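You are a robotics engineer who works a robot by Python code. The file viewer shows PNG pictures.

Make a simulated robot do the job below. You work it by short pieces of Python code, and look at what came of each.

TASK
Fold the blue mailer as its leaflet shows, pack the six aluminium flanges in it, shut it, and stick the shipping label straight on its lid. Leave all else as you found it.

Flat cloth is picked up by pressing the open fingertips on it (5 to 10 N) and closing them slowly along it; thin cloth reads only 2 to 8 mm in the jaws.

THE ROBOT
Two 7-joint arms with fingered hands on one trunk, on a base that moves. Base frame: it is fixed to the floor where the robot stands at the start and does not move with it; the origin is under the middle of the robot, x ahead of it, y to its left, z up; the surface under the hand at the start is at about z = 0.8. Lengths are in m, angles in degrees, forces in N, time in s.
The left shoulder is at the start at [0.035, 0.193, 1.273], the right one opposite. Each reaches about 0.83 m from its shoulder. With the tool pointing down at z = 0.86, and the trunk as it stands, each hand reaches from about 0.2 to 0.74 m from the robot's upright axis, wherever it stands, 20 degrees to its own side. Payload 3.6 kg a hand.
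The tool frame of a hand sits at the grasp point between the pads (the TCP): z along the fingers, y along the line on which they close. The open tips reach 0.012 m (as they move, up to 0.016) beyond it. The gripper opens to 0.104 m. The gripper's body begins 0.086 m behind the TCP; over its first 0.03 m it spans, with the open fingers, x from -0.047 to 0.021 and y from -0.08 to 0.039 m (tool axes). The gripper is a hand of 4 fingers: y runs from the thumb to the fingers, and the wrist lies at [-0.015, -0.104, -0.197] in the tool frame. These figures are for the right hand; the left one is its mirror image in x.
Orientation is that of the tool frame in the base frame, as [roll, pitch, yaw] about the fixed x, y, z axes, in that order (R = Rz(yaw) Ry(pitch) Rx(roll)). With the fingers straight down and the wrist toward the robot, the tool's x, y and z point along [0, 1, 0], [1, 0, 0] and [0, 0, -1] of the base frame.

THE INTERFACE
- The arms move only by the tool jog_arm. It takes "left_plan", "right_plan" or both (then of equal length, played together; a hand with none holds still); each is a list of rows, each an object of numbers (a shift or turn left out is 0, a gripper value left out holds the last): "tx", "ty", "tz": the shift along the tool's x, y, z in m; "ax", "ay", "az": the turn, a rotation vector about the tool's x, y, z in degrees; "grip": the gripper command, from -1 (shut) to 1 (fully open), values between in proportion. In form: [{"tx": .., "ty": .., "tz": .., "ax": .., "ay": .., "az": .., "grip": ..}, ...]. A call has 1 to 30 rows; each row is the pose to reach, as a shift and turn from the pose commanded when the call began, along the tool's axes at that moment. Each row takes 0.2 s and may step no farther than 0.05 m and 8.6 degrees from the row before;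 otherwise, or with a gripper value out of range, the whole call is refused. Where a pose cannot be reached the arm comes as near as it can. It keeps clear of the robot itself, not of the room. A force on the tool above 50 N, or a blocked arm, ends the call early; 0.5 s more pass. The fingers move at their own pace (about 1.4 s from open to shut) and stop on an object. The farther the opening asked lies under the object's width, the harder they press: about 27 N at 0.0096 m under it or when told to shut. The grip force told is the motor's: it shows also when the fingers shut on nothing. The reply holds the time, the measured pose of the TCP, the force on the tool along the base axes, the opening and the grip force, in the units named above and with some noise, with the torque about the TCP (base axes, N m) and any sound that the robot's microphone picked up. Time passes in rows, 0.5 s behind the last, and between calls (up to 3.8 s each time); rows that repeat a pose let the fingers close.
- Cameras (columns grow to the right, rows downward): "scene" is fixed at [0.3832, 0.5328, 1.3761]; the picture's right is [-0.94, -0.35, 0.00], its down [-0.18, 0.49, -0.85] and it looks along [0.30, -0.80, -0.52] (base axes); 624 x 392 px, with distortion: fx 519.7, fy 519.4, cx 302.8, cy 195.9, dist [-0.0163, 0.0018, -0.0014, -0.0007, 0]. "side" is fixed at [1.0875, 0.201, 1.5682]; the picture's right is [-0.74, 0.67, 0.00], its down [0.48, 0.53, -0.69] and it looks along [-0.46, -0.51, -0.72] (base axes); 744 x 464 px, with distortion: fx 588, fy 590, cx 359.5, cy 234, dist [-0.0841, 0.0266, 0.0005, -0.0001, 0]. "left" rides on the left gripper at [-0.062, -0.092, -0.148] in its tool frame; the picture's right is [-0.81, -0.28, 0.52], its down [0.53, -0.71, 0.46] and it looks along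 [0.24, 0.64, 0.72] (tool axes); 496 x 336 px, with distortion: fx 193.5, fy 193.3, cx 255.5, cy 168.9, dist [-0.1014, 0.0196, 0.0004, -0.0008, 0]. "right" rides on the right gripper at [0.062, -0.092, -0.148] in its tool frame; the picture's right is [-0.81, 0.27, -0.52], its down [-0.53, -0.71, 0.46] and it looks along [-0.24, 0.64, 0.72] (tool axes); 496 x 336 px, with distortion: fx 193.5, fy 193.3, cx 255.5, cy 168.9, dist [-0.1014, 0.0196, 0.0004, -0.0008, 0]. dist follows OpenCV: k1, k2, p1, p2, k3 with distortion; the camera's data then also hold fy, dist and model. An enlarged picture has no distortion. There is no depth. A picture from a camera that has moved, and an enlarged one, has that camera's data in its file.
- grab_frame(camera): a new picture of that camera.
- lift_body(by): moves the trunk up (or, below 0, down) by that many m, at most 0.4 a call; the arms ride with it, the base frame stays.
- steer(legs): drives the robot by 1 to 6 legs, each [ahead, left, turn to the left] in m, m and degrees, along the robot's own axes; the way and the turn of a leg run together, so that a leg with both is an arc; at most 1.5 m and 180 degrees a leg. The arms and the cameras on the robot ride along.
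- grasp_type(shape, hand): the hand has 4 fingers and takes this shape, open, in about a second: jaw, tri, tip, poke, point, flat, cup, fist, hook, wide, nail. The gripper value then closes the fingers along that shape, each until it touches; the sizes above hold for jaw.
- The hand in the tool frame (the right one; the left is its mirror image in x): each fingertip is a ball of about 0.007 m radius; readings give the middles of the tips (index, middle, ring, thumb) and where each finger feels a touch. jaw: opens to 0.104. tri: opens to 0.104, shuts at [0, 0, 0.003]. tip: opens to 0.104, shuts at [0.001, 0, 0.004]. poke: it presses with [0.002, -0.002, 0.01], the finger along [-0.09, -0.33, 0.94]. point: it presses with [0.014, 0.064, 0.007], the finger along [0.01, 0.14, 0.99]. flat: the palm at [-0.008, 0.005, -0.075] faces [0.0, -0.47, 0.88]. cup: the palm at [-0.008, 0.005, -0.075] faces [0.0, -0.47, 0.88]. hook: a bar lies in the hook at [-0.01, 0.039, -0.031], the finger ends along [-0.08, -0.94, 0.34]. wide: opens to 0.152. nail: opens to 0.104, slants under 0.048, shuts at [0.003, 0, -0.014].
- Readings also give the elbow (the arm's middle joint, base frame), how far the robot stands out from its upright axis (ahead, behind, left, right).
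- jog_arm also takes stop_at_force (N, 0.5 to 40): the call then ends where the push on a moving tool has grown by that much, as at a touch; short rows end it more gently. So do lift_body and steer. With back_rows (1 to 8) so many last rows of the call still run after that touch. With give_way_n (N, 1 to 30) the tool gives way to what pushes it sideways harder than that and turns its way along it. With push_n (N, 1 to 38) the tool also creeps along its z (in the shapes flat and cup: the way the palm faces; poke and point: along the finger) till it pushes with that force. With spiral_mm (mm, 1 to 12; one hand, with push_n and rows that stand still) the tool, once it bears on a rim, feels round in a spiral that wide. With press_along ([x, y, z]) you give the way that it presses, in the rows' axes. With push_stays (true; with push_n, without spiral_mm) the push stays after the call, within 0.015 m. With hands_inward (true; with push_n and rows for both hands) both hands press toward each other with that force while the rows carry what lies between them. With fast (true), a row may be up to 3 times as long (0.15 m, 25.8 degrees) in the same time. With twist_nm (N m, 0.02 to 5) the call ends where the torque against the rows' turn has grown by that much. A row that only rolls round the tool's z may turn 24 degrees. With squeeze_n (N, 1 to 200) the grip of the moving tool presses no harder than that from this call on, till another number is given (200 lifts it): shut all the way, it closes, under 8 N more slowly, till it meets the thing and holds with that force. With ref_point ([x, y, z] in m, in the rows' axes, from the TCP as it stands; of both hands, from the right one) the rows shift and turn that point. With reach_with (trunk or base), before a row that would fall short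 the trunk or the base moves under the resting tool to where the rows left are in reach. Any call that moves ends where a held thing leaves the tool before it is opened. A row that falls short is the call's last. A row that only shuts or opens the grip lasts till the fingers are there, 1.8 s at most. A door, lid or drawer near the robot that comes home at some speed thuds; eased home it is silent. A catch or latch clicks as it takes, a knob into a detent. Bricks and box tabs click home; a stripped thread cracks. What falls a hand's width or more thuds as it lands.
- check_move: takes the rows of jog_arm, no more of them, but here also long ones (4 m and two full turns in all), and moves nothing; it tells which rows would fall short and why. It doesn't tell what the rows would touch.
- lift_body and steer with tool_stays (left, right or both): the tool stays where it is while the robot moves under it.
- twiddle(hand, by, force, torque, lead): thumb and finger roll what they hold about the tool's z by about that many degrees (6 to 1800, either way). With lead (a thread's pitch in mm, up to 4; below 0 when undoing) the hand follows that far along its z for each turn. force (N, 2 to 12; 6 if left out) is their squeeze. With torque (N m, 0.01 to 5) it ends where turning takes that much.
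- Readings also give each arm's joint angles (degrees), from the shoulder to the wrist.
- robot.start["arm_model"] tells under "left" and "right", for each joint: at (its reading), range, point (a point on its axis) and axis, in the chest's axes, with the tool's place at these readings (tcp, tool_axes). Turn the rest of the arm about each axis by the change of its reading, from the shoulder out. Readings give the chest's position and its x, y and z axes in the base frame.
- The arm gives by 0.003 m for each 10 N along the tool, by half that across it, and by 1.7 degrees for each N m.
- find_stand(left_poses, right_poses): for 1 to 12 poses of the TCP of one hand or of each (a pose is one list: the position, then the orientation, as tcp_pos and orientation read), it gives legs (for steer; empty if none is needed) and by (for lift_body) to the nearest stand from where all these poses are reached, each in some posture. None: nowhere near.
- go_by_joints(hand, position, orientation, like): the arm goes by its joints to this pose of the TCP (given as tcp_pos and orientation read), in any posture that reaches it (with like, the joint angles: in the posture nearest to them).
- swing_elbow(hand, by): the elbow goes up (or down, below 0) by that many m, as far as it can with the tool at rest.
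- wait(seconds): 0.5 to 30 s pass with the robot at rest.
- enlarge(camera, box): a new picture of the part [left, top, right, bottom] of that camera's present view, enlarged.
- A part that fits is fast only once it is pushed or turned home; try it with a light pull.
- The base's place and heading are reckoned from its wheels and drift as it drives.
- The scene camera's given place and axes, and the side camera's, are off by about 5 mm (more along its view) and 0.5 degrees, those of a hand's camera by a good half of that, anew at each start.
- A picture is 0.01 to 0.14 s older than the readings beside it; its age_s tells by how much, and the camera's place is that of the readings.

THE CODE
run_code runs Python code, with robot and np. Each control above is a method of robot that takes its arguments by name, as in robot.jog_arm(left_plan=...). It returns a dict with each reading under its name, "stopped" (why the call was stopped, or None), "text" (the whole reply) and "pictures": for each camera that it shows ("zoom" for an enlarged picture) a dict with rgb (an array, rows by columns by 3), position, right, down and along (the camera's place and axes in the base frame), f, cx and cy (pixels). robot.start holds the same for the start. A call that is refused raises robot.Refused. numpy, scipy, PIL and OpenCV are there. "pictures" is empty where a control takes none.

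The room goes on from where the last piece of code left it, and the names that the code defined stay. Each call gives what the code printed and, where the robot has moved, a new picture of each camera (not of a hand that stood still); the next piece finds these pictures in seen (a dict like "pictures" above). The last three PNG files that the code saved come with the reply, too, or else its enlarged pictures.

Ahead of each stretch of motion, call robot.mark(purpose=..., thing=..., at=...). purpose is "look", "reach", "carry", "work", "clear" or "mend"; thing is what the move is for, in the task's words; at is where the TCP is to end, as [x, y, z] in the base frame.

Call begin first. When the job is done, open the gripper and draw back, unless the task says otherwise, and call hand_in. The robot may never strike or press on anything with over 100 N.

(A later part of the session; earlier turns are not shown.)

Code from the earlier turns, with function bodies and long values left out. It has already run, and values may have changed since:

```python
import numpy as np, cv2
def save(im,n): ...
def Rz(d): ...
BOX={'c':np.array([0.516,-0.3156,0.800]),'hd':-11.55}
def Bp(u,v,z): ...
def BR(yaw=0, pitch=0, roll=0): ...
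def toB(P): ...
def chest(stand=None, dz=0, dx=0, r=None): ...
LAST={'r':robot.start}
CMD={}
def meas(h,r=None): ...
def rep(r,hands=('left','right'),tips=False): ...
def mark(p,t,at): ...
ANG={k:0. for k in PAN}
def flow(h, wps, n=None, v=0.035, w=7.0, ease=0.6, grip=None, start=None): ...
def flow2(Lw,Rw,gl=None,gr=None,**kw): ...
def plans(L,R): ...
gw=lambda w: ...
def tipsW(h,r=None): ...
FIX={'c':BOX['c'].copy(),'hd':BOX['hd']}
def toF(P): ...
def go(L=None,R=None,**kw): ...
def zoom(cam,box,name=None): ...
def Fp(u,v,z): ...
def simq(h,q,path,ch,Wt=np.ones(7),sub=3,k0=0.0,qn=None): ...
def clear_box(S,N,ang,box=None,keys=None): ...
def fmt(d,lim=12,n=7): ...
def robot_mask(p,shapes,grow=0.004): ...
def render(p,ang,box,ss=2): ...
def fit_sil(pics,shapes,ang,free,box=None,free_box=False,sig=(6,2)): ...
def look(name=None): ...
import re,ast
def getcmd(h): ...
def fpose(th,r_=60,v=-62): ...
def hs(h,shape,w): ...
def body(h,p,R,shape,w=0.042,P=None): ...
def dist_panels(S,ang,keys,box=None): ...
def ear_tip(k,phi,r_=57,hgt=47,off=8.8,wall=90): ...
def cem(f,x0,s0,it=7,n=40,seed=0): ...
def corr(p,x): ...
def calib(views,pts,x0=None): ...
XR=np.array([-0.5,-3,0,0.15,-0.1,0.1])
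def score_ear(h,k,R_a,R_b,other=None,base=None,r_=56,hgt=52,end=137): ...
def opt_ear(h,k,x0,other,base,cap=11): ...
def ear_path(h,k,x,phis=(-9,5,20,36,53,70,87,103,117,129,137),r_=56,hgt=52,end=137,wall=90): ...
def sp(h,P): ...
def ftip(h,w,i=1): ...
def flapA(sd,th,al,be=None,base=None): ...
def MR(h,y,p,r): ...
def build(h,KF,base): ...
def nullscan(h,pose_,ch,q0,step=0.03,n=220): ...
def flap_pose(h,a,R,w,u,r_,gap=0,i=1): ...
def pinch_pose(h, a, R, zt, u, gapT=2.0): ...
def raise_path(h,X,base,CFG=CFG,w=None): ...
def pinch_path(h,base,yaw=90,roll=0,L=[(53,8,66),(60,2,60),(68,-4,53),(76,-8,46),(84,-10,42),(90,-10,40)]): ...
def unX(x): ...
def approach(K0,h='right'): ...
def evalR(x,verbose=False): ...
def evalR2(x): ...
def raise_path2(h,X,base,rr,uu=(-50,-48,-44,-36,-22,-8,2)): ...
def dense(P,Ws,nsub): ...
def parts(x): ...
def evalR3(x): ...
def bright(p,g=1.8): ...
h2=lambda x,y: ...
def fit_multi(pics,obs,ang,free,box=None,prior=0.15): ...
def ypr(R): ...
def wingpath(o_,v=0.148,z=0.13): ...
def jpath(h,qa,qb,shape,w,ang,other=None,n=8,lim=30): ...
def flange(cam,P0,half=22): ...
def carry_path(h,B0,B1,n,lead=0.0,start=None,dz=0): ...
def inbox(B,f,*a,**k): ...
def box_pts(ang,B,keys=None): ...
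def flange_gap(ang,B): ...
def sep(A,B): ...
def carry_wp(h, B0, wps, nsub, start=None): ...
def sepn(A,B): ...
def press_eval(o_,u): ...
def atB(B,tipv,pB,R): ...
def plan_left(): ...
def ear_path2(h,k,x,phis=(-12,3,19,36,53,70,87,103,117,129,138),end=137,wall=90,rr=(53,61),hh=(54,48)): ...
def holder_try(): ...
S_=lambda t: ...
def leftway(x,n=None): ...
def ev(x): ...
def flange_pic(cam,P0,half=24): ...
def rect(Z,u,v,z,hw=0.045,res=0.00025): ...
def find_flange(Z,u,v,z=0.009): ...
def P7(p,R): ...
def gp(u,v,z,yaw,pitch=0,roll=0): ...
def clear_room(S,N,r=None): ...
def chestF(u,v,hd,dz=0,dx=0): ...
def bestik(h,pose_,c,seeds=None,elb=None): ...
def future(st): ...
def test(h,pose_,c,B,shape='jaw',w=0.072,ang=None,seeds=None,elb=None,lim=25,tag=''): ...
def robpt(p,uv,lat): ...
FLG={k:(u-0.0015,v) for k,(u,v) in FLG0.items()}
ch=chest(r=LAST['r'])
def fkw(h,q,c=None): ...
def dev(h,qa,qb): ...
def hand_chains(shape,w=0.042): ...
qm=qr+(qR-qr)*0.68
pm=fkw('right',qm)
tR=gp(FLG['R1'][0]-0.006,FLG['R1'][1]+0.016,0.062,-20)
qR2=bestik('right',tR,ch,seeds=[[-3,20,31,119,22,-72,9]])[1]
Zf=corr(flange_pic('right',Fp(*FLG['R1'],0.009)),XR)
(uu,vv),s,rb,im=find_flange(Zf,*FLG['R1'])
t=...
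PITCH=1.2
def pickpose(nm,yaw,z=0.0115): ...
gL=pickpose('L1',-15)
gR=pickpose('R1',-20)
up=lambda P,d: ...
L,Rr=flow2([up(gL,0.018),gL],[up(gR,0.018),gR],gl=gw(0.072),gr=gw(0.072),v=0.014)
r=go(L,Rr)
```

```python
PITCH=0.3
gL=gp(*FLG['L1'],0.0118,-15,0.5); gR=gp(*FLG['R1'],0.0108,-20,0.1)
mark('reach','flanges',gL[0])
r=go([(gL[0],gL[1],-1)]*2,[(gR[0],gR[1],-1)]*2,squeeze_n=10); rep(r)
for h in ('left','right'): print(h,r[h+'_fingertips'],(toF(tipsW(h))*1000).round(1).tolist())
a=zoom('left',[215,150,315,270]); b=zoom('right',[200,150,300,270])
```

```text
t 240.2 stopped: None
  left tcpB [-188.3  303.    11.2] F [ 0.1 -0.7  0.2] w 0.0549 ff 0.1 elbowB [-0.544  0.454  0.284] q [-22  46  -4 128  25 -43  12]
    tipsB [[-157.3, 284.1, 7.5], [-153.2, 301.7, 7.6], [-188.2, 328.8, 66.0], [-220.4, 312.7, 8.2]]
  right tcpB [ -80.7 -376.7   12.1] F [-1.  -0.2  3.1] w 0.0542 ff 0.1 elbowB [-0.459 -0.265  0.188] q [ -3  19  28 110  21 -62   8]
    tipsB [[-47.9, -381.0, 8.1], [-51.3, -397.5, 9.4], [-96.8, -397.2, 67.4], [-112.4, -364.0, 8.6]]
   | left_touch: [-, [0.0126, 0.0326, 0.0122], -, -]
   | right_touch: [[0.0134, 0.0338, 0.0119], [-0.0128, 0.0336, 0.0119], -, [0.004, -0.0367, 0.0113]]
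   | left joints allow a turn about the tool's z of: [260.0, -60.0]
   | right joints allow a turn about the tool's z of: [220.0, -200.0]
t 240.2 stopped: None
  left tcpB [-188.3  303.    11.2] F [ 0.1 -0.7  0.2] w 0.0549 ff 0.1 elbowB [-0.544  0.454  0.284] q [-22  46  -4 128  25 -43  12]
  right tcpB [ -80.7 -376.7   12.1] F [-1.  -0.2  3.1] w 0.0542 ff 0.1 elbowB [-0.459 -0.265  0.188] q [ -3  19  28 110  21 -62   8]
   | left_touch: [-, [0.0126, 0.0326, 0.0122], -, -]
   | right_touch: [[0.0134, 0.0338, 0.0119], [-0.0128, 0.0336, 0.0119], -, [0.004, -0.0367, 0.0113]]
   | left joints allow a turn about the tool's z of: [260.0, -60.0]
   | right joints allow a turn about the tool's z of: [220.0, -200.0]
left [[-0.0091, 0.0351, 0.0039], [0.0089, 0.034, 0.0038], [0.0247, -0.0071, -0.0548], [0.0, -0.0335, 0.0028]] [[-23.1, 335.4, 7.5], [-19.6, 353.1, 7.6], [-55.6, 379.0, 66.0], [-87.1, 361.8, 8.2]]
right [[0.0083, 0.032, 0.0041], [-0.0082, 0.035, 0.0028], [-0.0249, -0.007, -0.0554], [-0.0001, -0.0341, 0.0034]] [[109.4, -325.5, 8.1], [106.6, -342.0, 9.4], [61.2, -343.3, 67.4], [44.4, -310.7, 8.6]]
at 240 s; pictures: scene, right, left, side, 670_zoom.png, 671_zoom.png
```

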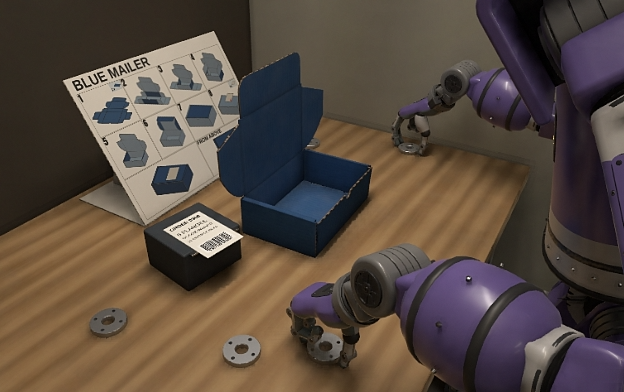

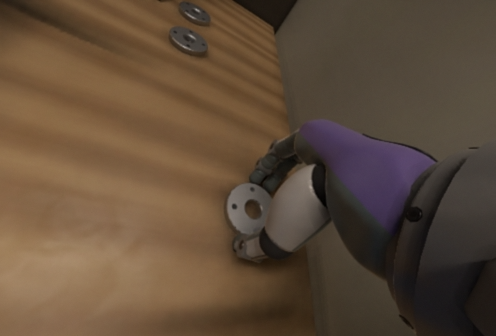

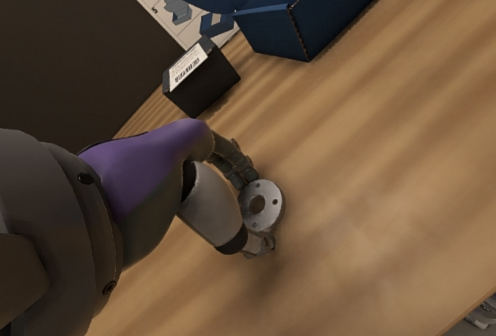

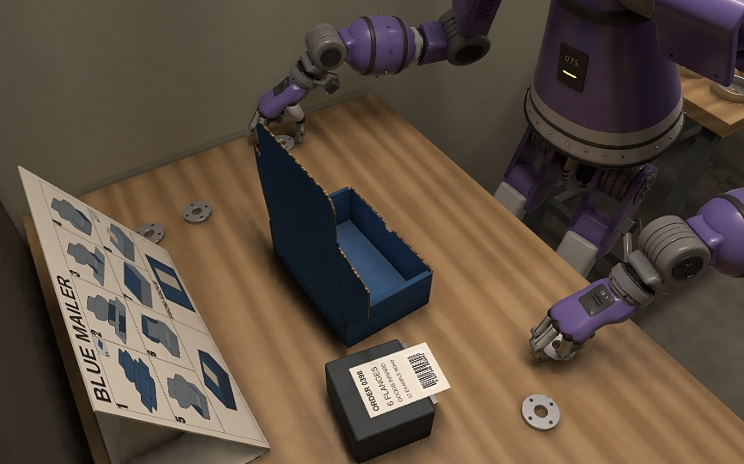

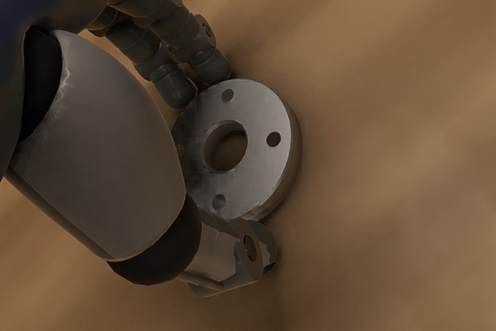

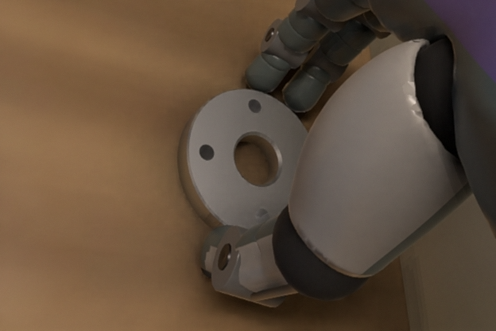

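```python
r=robot.wait(seconds=0.5); rep(r)
for h in ('left','right'): print(h,r[h+'_fingertips'],(toF(tipsW(h))*1000).round(1).tolist())
a=zoom('left',[215,150,315,270]); b=zoom('right',[200,150,300,270])
```

```text
t 240.7 stopped: None
  left tcpB [-188.3  302.3   12.7] F [-0.3  1.   0.9] w 0.0483 ff 9.9 elbowB [-0.544  0.454  0.284] q [-22  46  -4 128  25 -43  12]
  right tcpB [ -80.6 -376.7   12.4] F [0.  1.2 3.1] w 0.0483 ff 10.2 elbowB [-0.459 -0.265  0.188] q [ -3  19  28 110  21 -62   8]
   | left_mean force: [0.18, -0.26, 0.74]
   | left_touch: [[-0.0059, 0.0255, 0.0038], [0.0066, 0.0251, 0.0046], -, [-0.0001, -0.0292, 0.0043]]
   | right_mean force: [0.49, -0.54, 3.0]
   | right_touch: [[0.0087, 0.0273, 0.0067], [-0.0116, 0.0264, 0.0077], -, [0.0009, -0.0303, 0.0062]]
left [[-0.0085, 0.0309, 0.0046], [0.0094, 0.0296, 0.004], [0.0255, -0.0067, -0.0555], [-0.0002, -0.0329, 0.0032]] [[-27.0, 336.4, 8.3], [-23.7, 354.0, 8.9], [-55.0, 379.0, 68.2], [-86.6, 360.7, 9.3]]
right [[0.0089, 0.03, 0.0036], [-0.0087, 0.0307, 0.0039], [-0.0248, -0.0061, -0.056], [-0.0003, -0.0331, 0.0032]] [[107.8, -324.2, 8.9], [102.5, -341.0, 8.6], [62.1, -343.5, 68.3], [45.4, -311.2, 9.1]]
at 241 s; pictures: scene, right, left, side, 674_zoom.png, 675_zoom.png
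```

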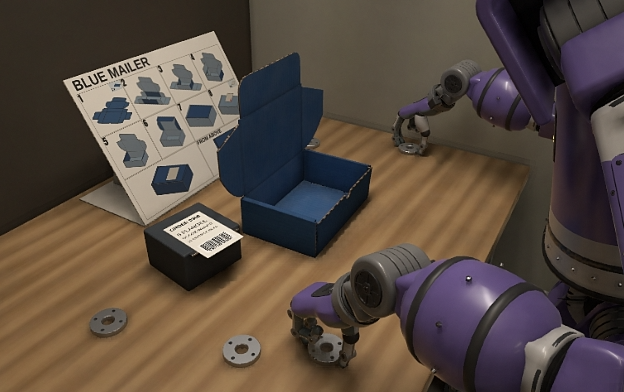

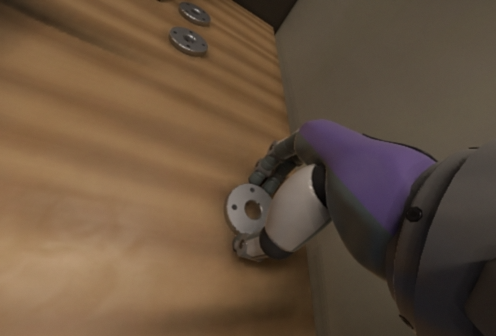

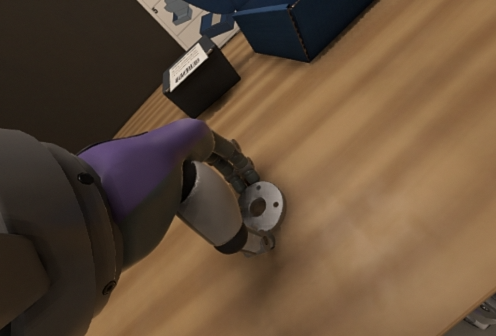

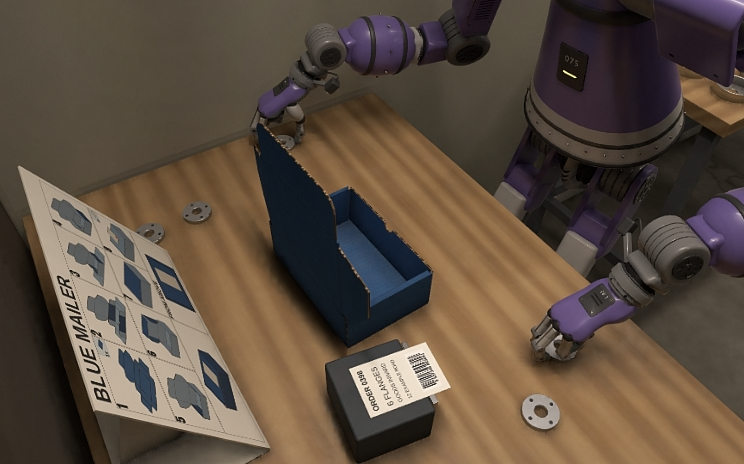

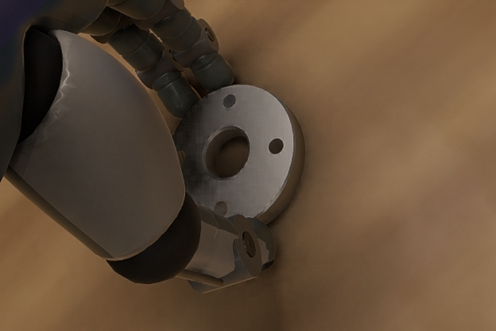

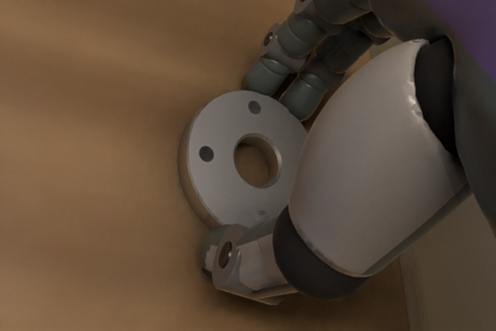

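```python
BOX.update({'c':Fp(0.144,0.058,0),'hd':FIX['hd']+1.7}); ANG.update(lid=0.8,wingL=2,wingR=14,tuck=-6,front=87)
HELD={'left':'L1','right':'R1'}; FLG.pop('L1'); FLG.pop('R1')
SG={'left':1,'right':-1}; US=-0.006; VS=0.042
def bp(u,v,z,yaw=0,pitch=0.3,roll=0): return (Bp(u,v,z),BR(yaw,pitch,roll))
def simboth(L,R,shapes=('tri','tri'),wl=0.05,wr=0.05,q0=None,lim=14,every=1,angs=None,c=None):
    c=c or chest(r=LAST['r']); q0=q0 or {h:LAST['r'][h+'_joint angles'] for h in SG}
    L=L or [CMD['left']]; R=R or [CMD['right']]; n=max(len(L),len(R)); L=L+[L[-1]]*(n-len(L)); R=R+[R[-1]]*(n-len(R))
    oL=simq('left',q0['left'],L,c); oR=simq('right',q0['right'],R,c)
    for i in range(n):
        B=[]; txt=[]
        for h,x,o,sh,w in (('left',L[i],oL[i],shapes[0],wl),('right',R[i],oR[i],shapes[1],wr)):
            ww=w[min(i,len(w)-1)] if np.ndim(w) else w
            S,N=body(h,x[0],x[1],sh,ww,o[1]); B.append(S); d=clear_box(S,N,ANG if angs is None else angs[min(i,len(angs)-1)]); d.update({k:v for k,v in clear_room(S,N).items() if k[0]!='table' or k[1] in('forearm','elbow','upper','cam','wrist')})
            txt.append('%s %s e%.0f elb %s %s'%((toB(x[0])*1000).round(0).astype(int),o[0].round(0).astype(int),o[2]*1000,(toF(o[1][3])*1000).round(0).astype(int),fmt(d,lim,3)))
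        hh=(np.linalg.norm(B[0][:,None,:3]-B[1][None,:,:3],axis=2)-B[0][:,None,3]-B[1][None,:,3]).min()*1000
        if i%every==0 or i==n-1: print(i,'hh%.0f'%hh,'L',txt[0],'\n        R',txt[1])
    return {'left':oL[-1][0],'right':oR[-1][0]}
def into(h,k,start=None,via=None):
    s=SG[h]; z=0.0118+0.003+0.009*k+0.0004
    w=[bp(-0.028,s*0.165,0.102),bp(US-0.004,s*0.075,0.100),bp(US,s*VS,0.062),bp(US,s*VS,z+0.008)]
    return w,bp(US,s*VS,z)
pL=CMD['left']; pR=CMD['right']
w,fin=into('left',0)
L=[up(pL,0.003),up(pL,0.010)]; L+=flow('left',[(pL[0]+Rz(FIX['hd'])@np.array([0.012,-0.012,0.04]),pL[1])]+w,start=L[-1],v=0.034)+[((fin[0]+[0,0,0.003]),fin[1]),fin]
Rr=[up(pR,0.003),up(pR,0.010)]; WAITR=bp(-0.04,-0.235,0.098,-6); Rr+=flow('right',[(pR[0]+Rz(FIX['hd'])@np.array([0.0,0.015,0.04]),pR[1]),WAITR],start=Rr[-1],n=len(L)-5)
qe=simboth(L,Rr)
```

```text
0 hh361 L [-190  302   15] [-22  47  -3 129  25 -43  12] e0 elb [-416  493  285]  
        R [ -79 -378   14] [ -4  19  29 110  21 -63   8] e0 elb [-306 -225  190] 
1 hh362 L [-190  302   22] [-23  47  -2 130  26 -44  13] e0 elb [-416  495  288]  
        R [ -79 -378   21] [ -4  19  29 111  21 -64   8] e0 elb [-306 -227  191] 
2 hh362 L [-185  297   37] [-22  48  -2 133  26 -47  14] e0 elb [-412  497  288]  
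        R [ -79 -376   28] [ -4  19  29 113  21 -65   9] e0 elb [-306 -227  191] 
3 hh362 L [-177  288   53] [-19  47  -2 135  26 -52  15] e0 elb [-404  497  282]  
        R [ -79 -371   38] [ -4  19  29 115  21 -67  10] e0 elb [-306 -228  191] 
4 hh359 L [-160  276   65] [-13  44  -5 136  24 -59  18] e0 elb [-388  486  262]  
        R [ -78 -365   49] [ -3  19  29 117  20 -70  11] e0 elb [-305 -227  191] 
5 hh354 L [-134  259   77] [ -4  40 -10 136  21 -67  20] e0 elb [-358  471  235]  
        R [ -78 -356   57] [ -3  20  28 119  21 -71  11] e0 elb [-305 -228  191] 
6 hh348 L [-100  239   87] [  7  35 -15 134  17 -75  22] e0 elb [-316  448  210]  
        R [ -76 -346   65] [ -3  20  28 121  21 -73  11] e0 elb [-304 -230  192] 
7 hh340 L [-66 215  96] [ 16  28 -20 130  13 -82  24] e0 elb [-273  419  192]  
        R [ -73 -333   73] [ -3  20  26 123  21 -74  10] e0 elb [-301 -231  192] 
8 hh320 L [-38 187 101] [ 22  22 -25 125   7 -86  27] e0 elb [-238  388  182] disp/middle2:7 disp/index2:9 
        R [ -69 -319   81] [ -2  21  25 125  21 -76  11] e0 elb [-297 -231  191] 
9 hh272 L [-26 155 102] [ 25  16 -29 122   1 -89  30] e0 elb [-217  359  176]  
        R [ -64 -303   87] [ -1  21  23 126  21 -78  11] e0 elb [-291 -230  189] 
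10 hh220 L [-17 116 101] [ 28  11 -34 118  -4 -90  31] e0 elb [-200  331  174] spL/middle2:12 spL/thumb3:12 spL/index2:12 
        R [ -59 -287   92] [  0  21  21 127  20 -79  11] e0 elb [-284 -228  188] 
11 hh173 L [-11  82 100] [ 30   6 -37 114  -7 -90  33] e0 elb [-187  305  175]  
        R [ -53 -271   95] [  2  20  18 128  19 -80  11] e0 elb [-277 -225  185] 
12 hh134 L [-7 55 87] [ 31   3 -40 109 -10 -88  35] e0 elb [-184  287  175]  
        R [ -48 -256   97] [  3  20  16 128  18 -81  12] e0 elb [-270 -222  183] 
13 hh116 L [-6 42 61] [ 30   2 -41 104 -12 -83  37] e0 elb [-188  281  174]  
        R [ -43 -244   98] [  4  20  14 128  17 -82  12] e0 elb [-264 -218  181] 
14 hh114 L [-6 42 40] [ 29   2 -42 101 -13 -79  38] e0 elb [-193  283  172]  
        R [ -40 -235   98] [  5  19  12 128  16 -82  12] e0 elb [-259 -215  180] 
15 hh121 L [-6 42 23] [ 28   3 -42  99 -13 -76  39] e0 elb [-197  283  171] base/middle2:9 base/index2:10 base/thumb3:10 
        R [ -40 -235   98] [  5  19  12 128  16 -82  12] e0 elb [-259 -215  180] 
16 hh123 L [-6 42 18] [ 28   3 -42  98 -13 -75  40] e0 elb [-198  284  171] base/middle2:4 base/index2:5 base/thumb3:5 
        R [ -40 -235   98] [  5  19  12 128  16 -82  12] e0 elb [-259 -215  180] 
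17 hh124 L [-6 42 15] [ 28   3 -42  97 -13 -75  40] e0 elb [-198  284  171] base/middle2:1 base/index2:2 base/thumb3:2 
        R [ -40 -235   98] [  5  19  12 128  16 -82  12] e0 elb [-259 -215  180]
at 241 s; pictures: none, as the robot has not moved
```

```python
def into(h,k):
    s=SG[h]; z=0.0118+0.003+0.009*k+0.0004
    w=[bp(-0.052,s*0.165,0.102),bp(US-0.008,s*0.078,0.100),bp(US,s*VS,0.066),bp(US,s*VS,z+0.008)]
    return w,bp(US,s*VS,z)
w,fin=into('left',0)
L=[up(pL,0.003),up(pL,0.010)]; L+=flow('left',[(pL[0]+Rz(FIX['hd'])@np.array([0.012,-0.012,0.04]),pL[1])]+w,start=L[-1],v=0.034)+[((fin[0]+[0,0,0.003]),fin[1]),fin]
Rr=[up(pR,0.003),up(pR,0.010)]; Rr+=flow('right',[(pR[0]+Rz(FIX['hd'])@np.array([0.0,0.015,0.04]),pR[1]),WAITR],start=Rr[-1],n=len(L)-5)
mark('carry','flange',fin[0])
r=go(L,Rr); rep(r)
a=zoom('left',[190,120,340,290]); b=zoom('right',[200,150,300,270])
```

```text
t 244.7 stopped: None
  left tcpB [-5.9 42.6 15.4] F [-0.1 -0.2  1.1] w 0.0462 ff 10.1 elbowB [-0.312  0.263  0.177] q [ 33   8 -49  97  -9 -76  48]
    tipsB [[25.1, 34.0, 11.0], [23.8, 51.9, 11.6], [-11.6, 67.9, 80.3], [-37.9, 42.6, 12.0]]
  right tcpB [ -39.1 -234.6   98.9] F [-0.2  0.4 -0.8] w 0.0454 ff 10.3 elbowB [-0.41  -0.257  0.178] q [  6  19  12 128  16 -83  12]
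    tipsB [[-8.3, -229.0, 95.4], [-10.2, -247.5, 95.3], [-46.4, -259.1, 164.0], [-70.8, -231.0, 95.6]]
   | left_touch: [[-0.0073, 0.0263, 0.004], [0.0084, 0.025, 0.004], -, [0.0001, -0.0274, 0.0037]]
   | right_touch: [[0.0067, 0.0248, 0.0041], [-0.0081, 0.0255, 0.0038], -, [-0.0002, -0.0266, 0.0041]]
   | left joints allow a turn about the tool's z of: [160.0, -70.0]
   | right joints allow a turn about the tool's z of: [120.0, -230.0]
t 244.7 stopped: None
  left tcpB [-5.9 42.6 15.4] F [-0.1 -0.2  1.1] w 0.0462 ff 10.1 elbowB [-0.312  0.263  0.177] q [ 33   8 -49  97  -9 -76  48]
  right tcpB [ -39.1 -234.6   98.9] F [-0.2  0.4 -0.8] w 0.0454 ff 10.3 elbowB [-0.41  -0.257  0.178] q [  6  19  12 128  16 -83  12]
   | left_touch: [[-0.0073, 0.0263, 0.004], [0.0084, 0.025, 0.004], -, [0.0001, -0.0274, 0.0037]]
   | right_touch: [[0.0067, 0.0248, 0.0041], [-0.0081, 0.0255, 0.0038], -, [-0.0002, -0.0266, 0.0041]]
   | left joints allow a turn about the tool's z of: [160.0, -70.0]
   | right joints allow a turn about the tool's z of: [120.0, -230.0]
at 245 s; pictures: scene, right, left, side, 678_zoom.png, 679_zoom.png
```

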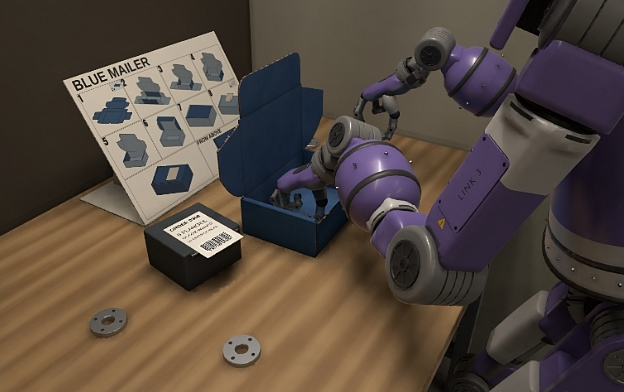

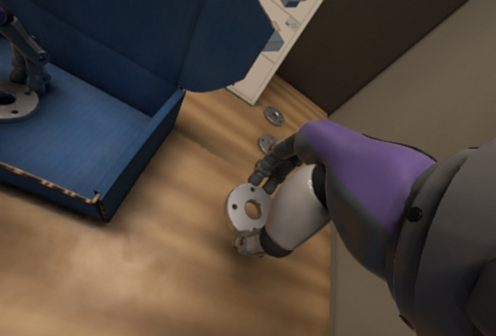

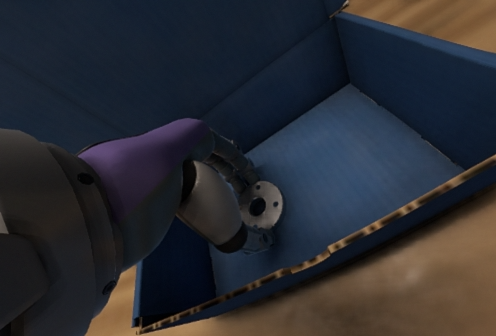

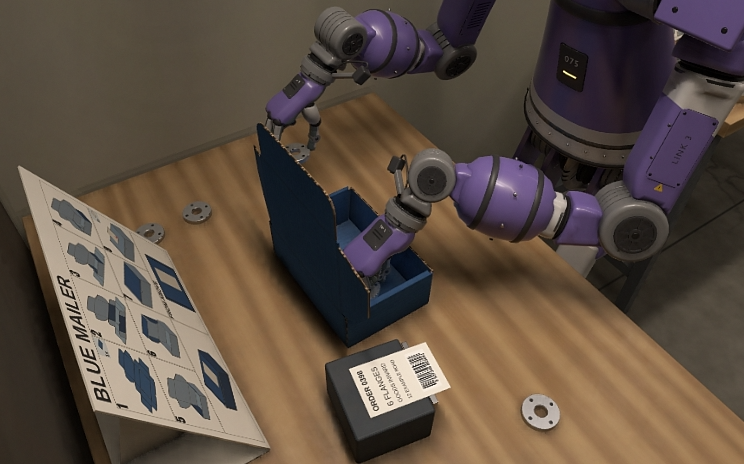

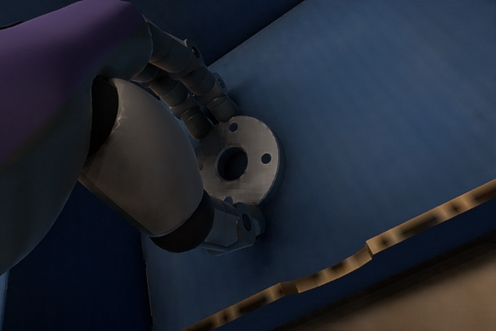

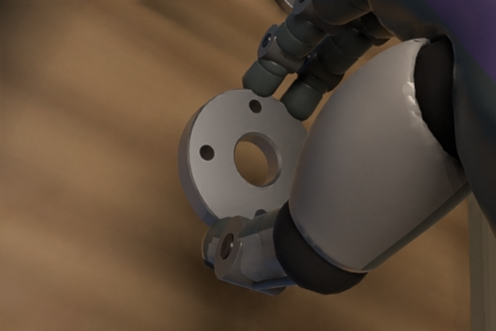

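```python
OFFL=np.array([-0.0012,0.0014]); OFFR=np.array([-0.0005,-0.0012])
for k in ('L2','L3'): FLG[k]=tuple(np.array(FLG[k])+OFFL)
for k in ('R2','R3'): FLG[k]=tuple(np.array(FLG[k])+OFFR)
ZP={'left':0.0117,'right':0.0114}
def pick(h,nm,yaw): return gp(*FLG[nm],ZP[h],yaw,0.3)
def outof(h,target,via,w_open=0.064):
    s=SG[h]; p=CMD[h]; z0=toB(p[0])[2]
    P=flow(h,[bp(US-0.002,s*VS,max(0.066,z0+0.03)),bp(US-0.012,s*0.078,0.101),bp(-0.052,s*0.165,0.103)]+via+[up(target,0.022)],v=0.036,start=p,ease=0.5)
    n=len(P); P=[(x[0],x[1],gw(w_open if i<n*0.45 else 0.072)) for i,x in enumerate(P)]
    return P+[up(target,0.008)+(gw(0.072),),target+(gw(0.072),)]
def enter(h,k,start,pre=[],v=0.034):
    w,fin=into(h,k); return flow(h,pre+w,start=start,v=v,ease=0.5)+[up(fin,0.003),fin]
gL=pick('left','L2',0)
L=[CMD['left']+(gw(0.064),)]+outof('left',gL,[gp(0.06,0.33,0.07,0,0.3)])
Rr=[CMD['right']]*5+enter('right',0,CMD['right'])
wl=[0.064]*8+[0.072]
qe=simboth(L,Rr,wl=wl)
```

```text
0 hh124 L [-6 42 15] [ 33   8 -49  97  -9 -76  48] e0 elb [-177  311  178] base/middle2:1 base/index2:2 base/thumb3:2 
        R [ -40 -235   98] [  6  19  12 128  16 -82  11] e0 elb [-259 -213  179] 
1 hh115 L [-6 42 36] [ 34   8 -49 101  -8 -80  46] e0 elb [-173  311  180]  
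        R [ -40 -235   98] [  6  19  12 128  16 -82  11] e0 elb [-259 -213  179] 
2 hh108 L [-8 42 61] [ 35   7 -48 105  -7 -85  45] e0 elb [-167  310  182]  
        R [ -40 -235   98] [  6  19  12 128  16 -82  11] e0 elb [-259 -213  179] 
3 hh114 L [-12  54  87] [ 36   9 -47 110  -6 -89  44] e0 elb [-164  318  184]  
        R [ -40 -235   98] [  6  19  12 128  16 -82  11] e0 elb [-259 -213  179] 
4 hh143 L [-20  84 101] [ 34  13 -44 116  -3 -92  42] e0 elb [-173  342  185]  
        R [ -40 -235   98] [  6  19  12 128  16 -82  11] e0 elb [-259 -213  179] 
5 hh160 L [-34 118 102] [ 31  19 -41 122   0 -91  41] e0 elb [-192  371  186] spL/index2:13 spL/thumb3:13 spL/middle2:13 
        R [ -44 -216  100] [  5  18  10 130  14 -83  12] e0 elb [-260 -207  177] 
6 hh175 L [-49 156 103] [ 27  25 -37 127   4 -89  40] e0 elb [-216  403  192]  
        R [ -48 -189  101] [  6  17   6 132  12 -84  12] e0 elb [-261 -198  174] 
7 hh188 L [-59 193 100] [ 24  32 -32 129   9 -85  39] e0 elb [-239  435  203] disp/index2:14 
        R [ -52 -160  102] [  6  15   2 133   9 -86  13] e0 elb [-260 -187  170] 
8 hh194 L [-68 229  88] [ 19  38 -28 129  13 -78  39] e0 elb [-265  464  219]  
        R [ -41 -127  102] [ 10  12  -4 132   3 -87  14] e0 elb [-243 -166  165] spR/index2:12 sideR/index2:13 inR/index2:13
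9 hh202 L [-74 264  74] [ 14  44 -24 128  17 -71  38] e0 elb [-287  488  238]  
        R [-21 -94 101] [ 15   8 -10 127  -2 -88  16] e0 elb [-219 -142  162] spR/middle2:12 inR/middle2:13
10 hh209 L [-79 296  62] [ 10  49 -20 125  20 -64  37] e0 elb [-303  506  256]  
        R [-10 -63  94] [ 17   5 -14 123  -7 -87  18] e0 elb [-209 -122  161] 
11 hh217 L [-83 324  51] [  6  52 -17 123  23 -58  36] e0 elb [-314  519  272]  
        R [ -6 -42  68] [ 17   3 -17 118 -10 -82  20] e0 elb [-213 -111  160] 
12 hh239 L [-86 347  41] [  3  55 -15 120  25 -52  35] e0 elb [-322  528  285]  
        R [ -6 -42  44] [ 15   4 -17 114 -10 -77  21] e0 elb [-221 -113  159] 
13 hh257 L [-88 365  34] [  2  57 -14 117  27 -48  34] e0 elb [-325  533  293]  
        R [ -6 -42  23] [ 14   4 -17 111 -11 -73  22] e0 elb [-226 -115  159] base/middle2:9 base/index2:10 base/thumb3:10
14 hh257 L [-88 365  20] [  2  55 -15 115  26 -47  33] e0 elb [-326  528  286] L2/thumb3:11 L2/middle2:12 L2/index2:12 
        R [ -6 -42  18] [ 14   4 -17 110 -11 -72  22] e0 elb [-227 -115  159] base/middle2:4 base/index2:5 base/thumb3:5
15 hh257 L [-88 365  12] [  2  54 -16 114  26 -46  32] e0 elb [-326  525  282] L2/thumb3:9 L2/middle2:10 L2/index2:11 
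        R [ -6 -42  15] [ 14   4 -17 110 -11 -72  22] e0 elb [-227 -115  159] base/middle2:1 base/index2:2 base/thumb3:2
at 245 s; pictures: none, as the robot has not moved
```

```python
mark('carry','flange',Rr[-1][0])
r=go(L,Rr); rep(r)
a=zoom('left',[200,140,320,280]); b=zoom('right',[0,60,330,300])
```

```text
t 249.2 stopped: None
  left tcpB [-87.5 365.5  11. ] F [ 1.  -0.7  0.4] w 0.0731 ff 0.1 elbowB [-0.45   0.486  0.289] q [  4  56 -19 114  24 -45  36]
    tipsB [[-44.7, 355.5, 7.0], [-44.0, 373.0, 7.6], [-95.0, 389.9, 65.9], [-131.2, 366.2, 7.8]]
  right tcpB [ -6.5 -42.5  16.1] F [ 1.  -1.2  1. ] w 0.0455 ff 10.1 elbowB [-0.358 -0.202  0.165] q [ 17  12 -24 110  -7 -73  32]
    tipsB [[23.5, -33.6, 12.6], [23.6, -52.2, 12.6], [-11.2, -67.5, 81.3], [-37.8, -42.3, 13.6]]
   | left_touch: [-, [0.0128, 0.0432, 0.0121], -, -]
   | right_touch: [[0.0075, 0.0249, 0.0044], [-0.0086, 0.0255, 0.0034], -, [-0.0004, -0.025, 0.0037]]
   | left joints allow a turn about the tool's z of: [30.0, -240.0]
   | right joints allow a turn about the tool's z of: [30.0, -230.0]
t 249.2 stopped: None
  left tcpB [-87.5 365.5  11. ] F [ 1.  -0.7  0.4] w 0.0731 ff 0.1 elbowB [-0.45   0.486  0.289] q [  4  56 -19 114  24 -45  36]
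  right tcpB [ -6.5 -42.5  16.1] F [ 1.  -1.2  1. ] w 0.0455 ff 10.1 elbowB [-0.358 -0.202  0.165] q [ 17  12 -24 110  -7 -73  32]
   | left_touch: [-, [0.0128, 0.0432, 0.0121], -, -]
   | right_touch: [[0.0075, 0.0249, 0.0044], [-0.0086, 0.0255, 0.0034], -, [-0.0004, -0.025, 0.0037]]
   | left joints allow a turn about the tool's z of: [30.0, -240.0]
   | right joints allow a turn about the tool's z of: [30.0, -230.0]
at 249 s; pictures: scene, right, left, side, 682_zoom.png, 683_zoom.png
```

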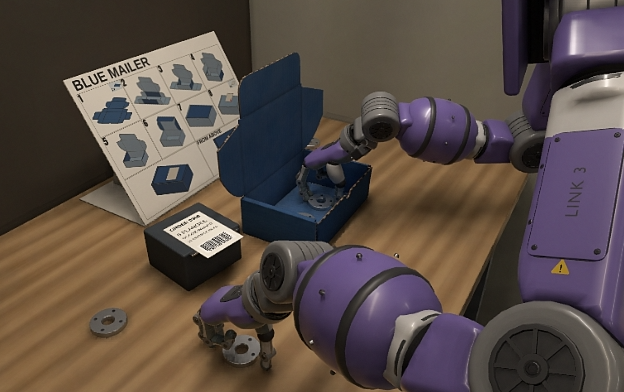

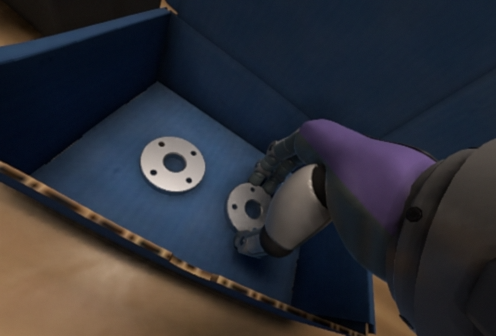

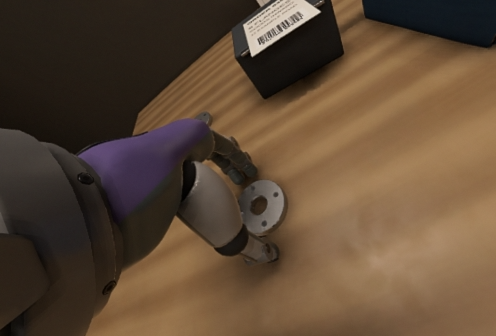

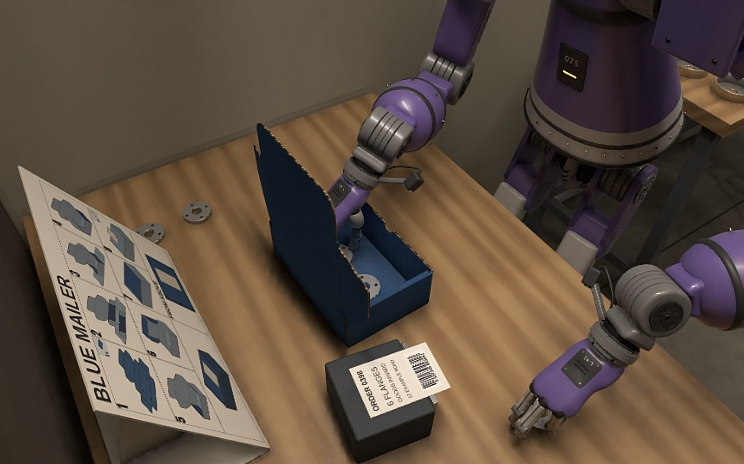

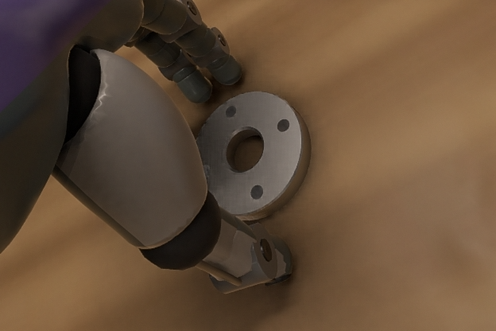

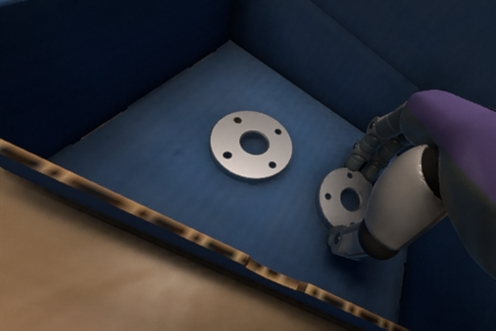

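```python
gR=pick('right','R2',10)
def liftoff(h):
    p=CMD[h]; return [up(p,0.003),up(p,0.010)]
Rr=outof('right',gR,[gp(0.135,-0.205,0.085,2,0.3),gp(0.24,-0.232,0.058,8,0.3)])
L=liftoff('left'); pL=CMD['left']
L+=enter('left',1,L[-1],pre=[(pL[0]+Rz(FIX['hd'])@np.array([0.003,-0.02,0.04]),pL[1])],v=0.032)
FL=dict(FLG); FLG.pop('L2')
qe=simboth(L,Rr,wr=[0.064]*8+[0.072],lim=22)
print(robot.check_move(**plans(L,Rr))['text'][:300])
```

```text
0 hh257 L [-88 365  15] [  4  57 -19 114  25 -45  36] e0 elb [-320  534  293]  
        R [ -6 -42  36] [ 18  12 -24 113  -7 -77  31] e0 elb [-203 -155  166] lid/index1:17 lid/index0:17 back/index1:17
1 hh259 L [-88 365  22] [  4  58 -18 115  25 -46  36] e0 elb [-320  536  297]  
        R [ -8 -42  60] [ 19  12 -24 117  -6 -82  30] e0 elb [-197 -154  166] lid/index1:18 lid/index0:18 lid/middle0:20
2 hh260 L [-87 356  38] [  4  58 -18 119  26 -49  38] e0 elb [-318  538  300]  
        R [-11 -53  86] [ 20  13 -22 122  -4 -87  29] e0 elb [-192 -160  168] 
3 hh273 L [-86 342  53] [  5  58 -18 122  25 -53  39] e0 elb [-314  537  297]  
        R [-19 -82 101] [ 18  17 -18 126   0 -89  27] e0 elb [-199 -181  172] inR/middle2:20 spR/middle2:20
4 hh279 L [-82 322  65] [  8  55 -19 125  24 -59  40] e0 elb [-307  530  285]  
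        R [ -37 -115  102] [ 13  21 -13 131   5 -87  26] e0 elb [-221 -208  177] spR/middle2:12 spR/thumb3:13 sideR/middle2:13
5 hh285 L [-78 294  77] [ 12  51 -22 127  21 -66  40] e0 elb [-294  516  268]  
        R [ -52 -153  103] [  7  26  -6 133  11 -84  25] e0 elb [-246 -237  188] 
6 hh290 L [-72 261  88] [ 17  46 -26 129  18 -73  41] e0 elb [-275  497  246]  
        R [ -46 -191  101] [  5  29   1 131  17 -80  23] e0 elb [-253 -259  200] 
7 hh295 L [-65 225  96] [ 22  40 -31 130  14 -80  42] e0 elb [-252  470  226]  
        R [ -32 -233   94] [  4  33   6 125  24 -75  19] e0 elb [-252 -278  212] 
8 hh289 L [-57 188 101] [ 26  33 -35 129   9 -86  43] e0 elb [-229  441  209] disp/middle2:19 disp/index2:19 
        R [ -16 -263   85] [  5  35   8 119  29 -71  15] e0 elb [-245 -289  219] 
9 hh279 L [-48 153 102] [ 29  27 -40 126   5 -89  43] e0 elb [-209  411  198] disp/middle2:21 
        R [  12 -281   76] [ 10  37   6 111  33 -67  10] e0 elb [-221 -294  224] 
10 hh266 L [-33 120 102] [ 33  21 -43 121   2 -91  44] e0 elb [-186  381  192] spL/index2:11 spL/thumb3:12 inL/index2:13 
        R [  51 -291   68] [ 19  38   2 100  36 -65   4] e0 elb [-185 -291  228] 
11 hh248 L [-18  90 101] [ 36  15 -46 116   0 -91  44] e0 elb [-167  355  191] spL/middle2:14 inL/middle2:14 sideL/middle2:19 
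        R [  86 -293   58] [ 26  37  -2  90  37 -62  -1] e0 elb [-152 -281  231] 
12 hh229 L [-10  63  94] [ 37  11 -48 111  -3 -90  45] e0 elb [-157  333  190]  
        R [ 113 -289   49] [ 33  35  -5  82  37 -60  -4] e0 elb [-126 -269  233] 
13 hh213 L [-6 43 71] [ 37   9 -50 106  -5 -87  47] e0 elb [-157  318  188] lid/index1:20 lid/index0:20 lid/middle0:22 
        R [ 136 -286   41] [ 38  33  -7  74  38 -58  -7] e0 elb [-102 -256  237] R2/middle2:20 R2/index2:21
14 hh209 L [-6 42 51] [ 36   9 -51 103  -6 -83  48] e0 elb [-162  318  185] lid/index1:20 lid/index0:20 lid/middle0:22 
        R [ 154 -284   33] [ 42  31  -9  67  38 -56 -11] e0 elb [ -84 -245  243] R2/middle2:20 R2/thumb3:20 R2/index2:20
15 hh208 L [-6 42 32] [ 35   9 -51 100  -7 -80  49] e0 elb [-167  318  183] base/middle2:18 base/index2:19 base/thumb3:19 
        R [ 154 -284   19] [ 42  30  -9  65  38 -53 -12] e0 elb [ -83 -241  241] R2/thumb3:11 R2/middle2:11 R2/index2:12
16 hh208 L [-6 42 27] [ 35   9 -51  99  -7 -79  49] e0 elb [-168  318  183] base/middle2:13 base/index2:14 base/thumb3:14 
        R [ 154 -284   11] [ 43  30  -9  63  38 -52 -13] e0 elb [ -82 -239  240] R2/thumb3:9 R2/middle2:10 R2/index2:11
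17 hh208 L [-6 42 24] [ 35   9 -51  99  -8 -78  49] e0 elb [-169  318  183] base/middle2:10 base/index2:11 base/thumb3:11 
        R [ 154 -284   11] [ 43  30  -9  63  38 -52 -13] e0 elb [ -82 -239  240] R2/thumb3:9 R2/middle2:10 R2/index2:11
every row is in reach
left fingertips at the last pose, as now bent (base frame): [[0.715, -0.259, 0.82], [0.717, -0.241, 0.82], [0.67, -0.218, 0.879], [0.63, -0.238, 0.821]]
right fingertips at the last pose, as now bent (base frame): [[0.814, -0.581, 0.808], [0.814, -0.599, 0.808], [0.779, -0.615,
at 249 s; pictures: scene, side
```

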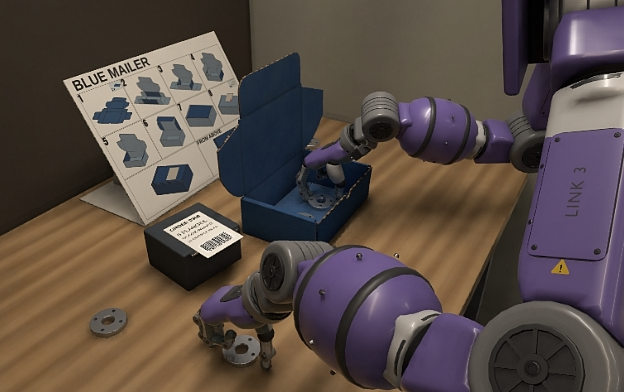

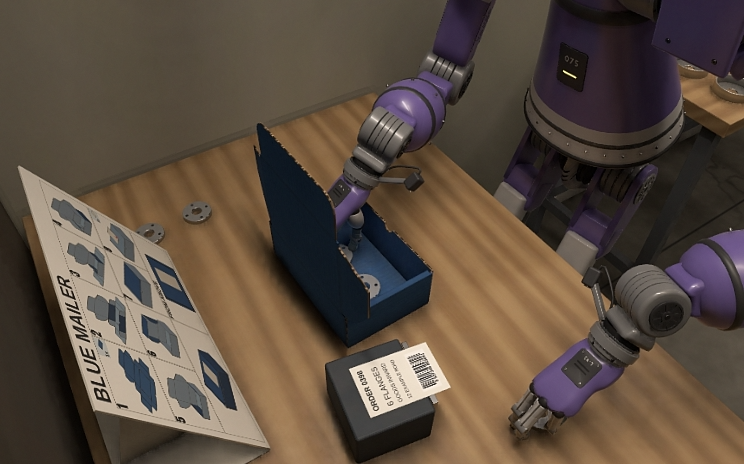

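```python
def swap(close,open_):
    k={close:[CMD[close]+(-1,)],open_:[CMD[open_]+(gw(0.064),)]} if open_ else {close:[CMD[close]+(-1,)]}
    r=go(k.get('left'),k.get('right'),squeeze_n=10); w=r[close+'_grip_width']; f=r[close+'_finger_force']; print('grip',close,w,f,r.get(close+'_touch'), r[open_+'_grip_width'] if open_ else '')
    return 0.042<w<0.052 and f>6
mark('reach','flange',CMD['left'][0])
if swap('left','right'):
    mark('carry','flange',L[-1][0])
    r=go(L,Rr); rep(r)
    a=zoom('left',[170,80,500,320]); b=zoom('right',[190,140,310,280])
```

```text
t 250.7 stopped: None
  left tcpB [-87.3 365.5  11.5] F [ 0.4 -0.1  0.8] w 0.0457 ff 7.9 elbowB [-0.448  0.488  0.289] q [  4  57 -19 114  24 -45  36]
    tipsB [[-59.6, 356.9, 7.0], [-60.9, 374.2, 8.6], [-94.7, 389.9, 66.4], [-124.0, 366.5, 8.4]]
  right tcpB [ -6.5 -42.6  15.8] F [-0.   0.3  0.2] w 0.0639 ff 0.2 elbowB [-0.358 -0.202  0.165] q [ 17  12 -24 110  -7 -73  32]
    tipsB [[32.2, -33.9, 12.4], [32.4, -52.1, 12.3], [-14.2, -67.2, 72.3], [-46.3, -42.5, 12.4]]
   | left_mean force: [-0.26, 0.17, 1.29]
   | left_touch: [[-0.008, 0.0251, 0.0079], [0.0076, 0.0206, 0.0062], -, [0.0004, -0.0309, 0.0038]]
   | right_mean force: [0.04, -0.22, 0.04]
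   | left joints allow a turn about the tool's z of: [30.0, -240.0]
   | right joints allow a turn about the tool's z of: [30.0, -230.0]
grip left 0.0457 7.9 [[-0.008, 0.0251, 0.0079], [0.0076, 0.0206, 0.0062], None, [0.0004, -0.0309, 0.0038]] 0.0639
t 254.6 stopped: None
  left tcpB [-5.4 41.  25. ] F [0.7 0.7 0.6] w 0.0436 ff 10.2 elbowB [-0.305  0.269  0.184] q [ 35   9 -51  99  -8 -78  49]
    tipsB [[21.6, 32.0, 21.5], [21.1, 50.5, 21.1], [-10.4, 65.9, 89.7], [-39.5, 40.9, 21.8]]
  right tcpB [ 154.5 -283.3   11.9] F [-0.4 -0.6 -0.6] w 0.0715 ff 0.0 elbowB [-0.234 -0.289  0.237] q [ 43  30  -9  63  38 -52 -13]
    tipsB [[195.5, -268.5, 8.6], [198.8, -286.8, 8.4], [150.3, -308.8, 68.4], [110.9, -290.1, 8.8]]
   | left_touch: [[-0.0092, 0.023, 0.0038], [0.0075, 0.0211, 0.0049], -, [-0.0001, -0.0299, 0.0046]]
   | left joints allow a turn about the tool's z of: [160.0, -70.0]
   | right joints allow a turn about the tool's z of: [100.0, -40.0]
t 254.6 stopped: None
  left tcpB [-5.4 41.  25. ] F [0.7 0.7 0.6] w 0.0436 ff 10.2 elbowB [-0.305  0.269  0.184] q [ 35   9 -51  99  -8 -78  49]
  right tcpB [ 154.5 -283.3   11.9] F [-0.4 -0.6 -0.6] w 0.0715 ff 0.0 elbowB [-0.234 -0.289  0.237] q [ 43  30  -9  63  38 -52 -13]
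   | left_touch: [[-0.0092, 0.023, 0.0038], [0.0075, 0.0211, 0.0049], -, [-0.0001, -0.0299, 0.0046]]
   | left joints allow a turn about the tool's z of: [160.0, -70.0]
   | right joints allow a turn about the tool's z of: [100.0, -40.0]
Traceback (most recent call last):
  File "code189", line 9, in <module>
    a=zoom('left',[170,80,500,320]); b=zoom('right',[190,140,310,280])
  File "code35", line 22, in zoom
    p=dict(_zoom(cam,box,name)); p['cam']=cam
           ~~~~~^^^^^^^^^^^^^^
  File "code2", line 3, in zoom
    r=robot.enlarge(camera=cam,box=[int(b) for b in box]); p=r['pictures']['zoom']
Refused: 500 is not a number from 0 to 496
at 255 s; pictures: scene, right, left, side
```

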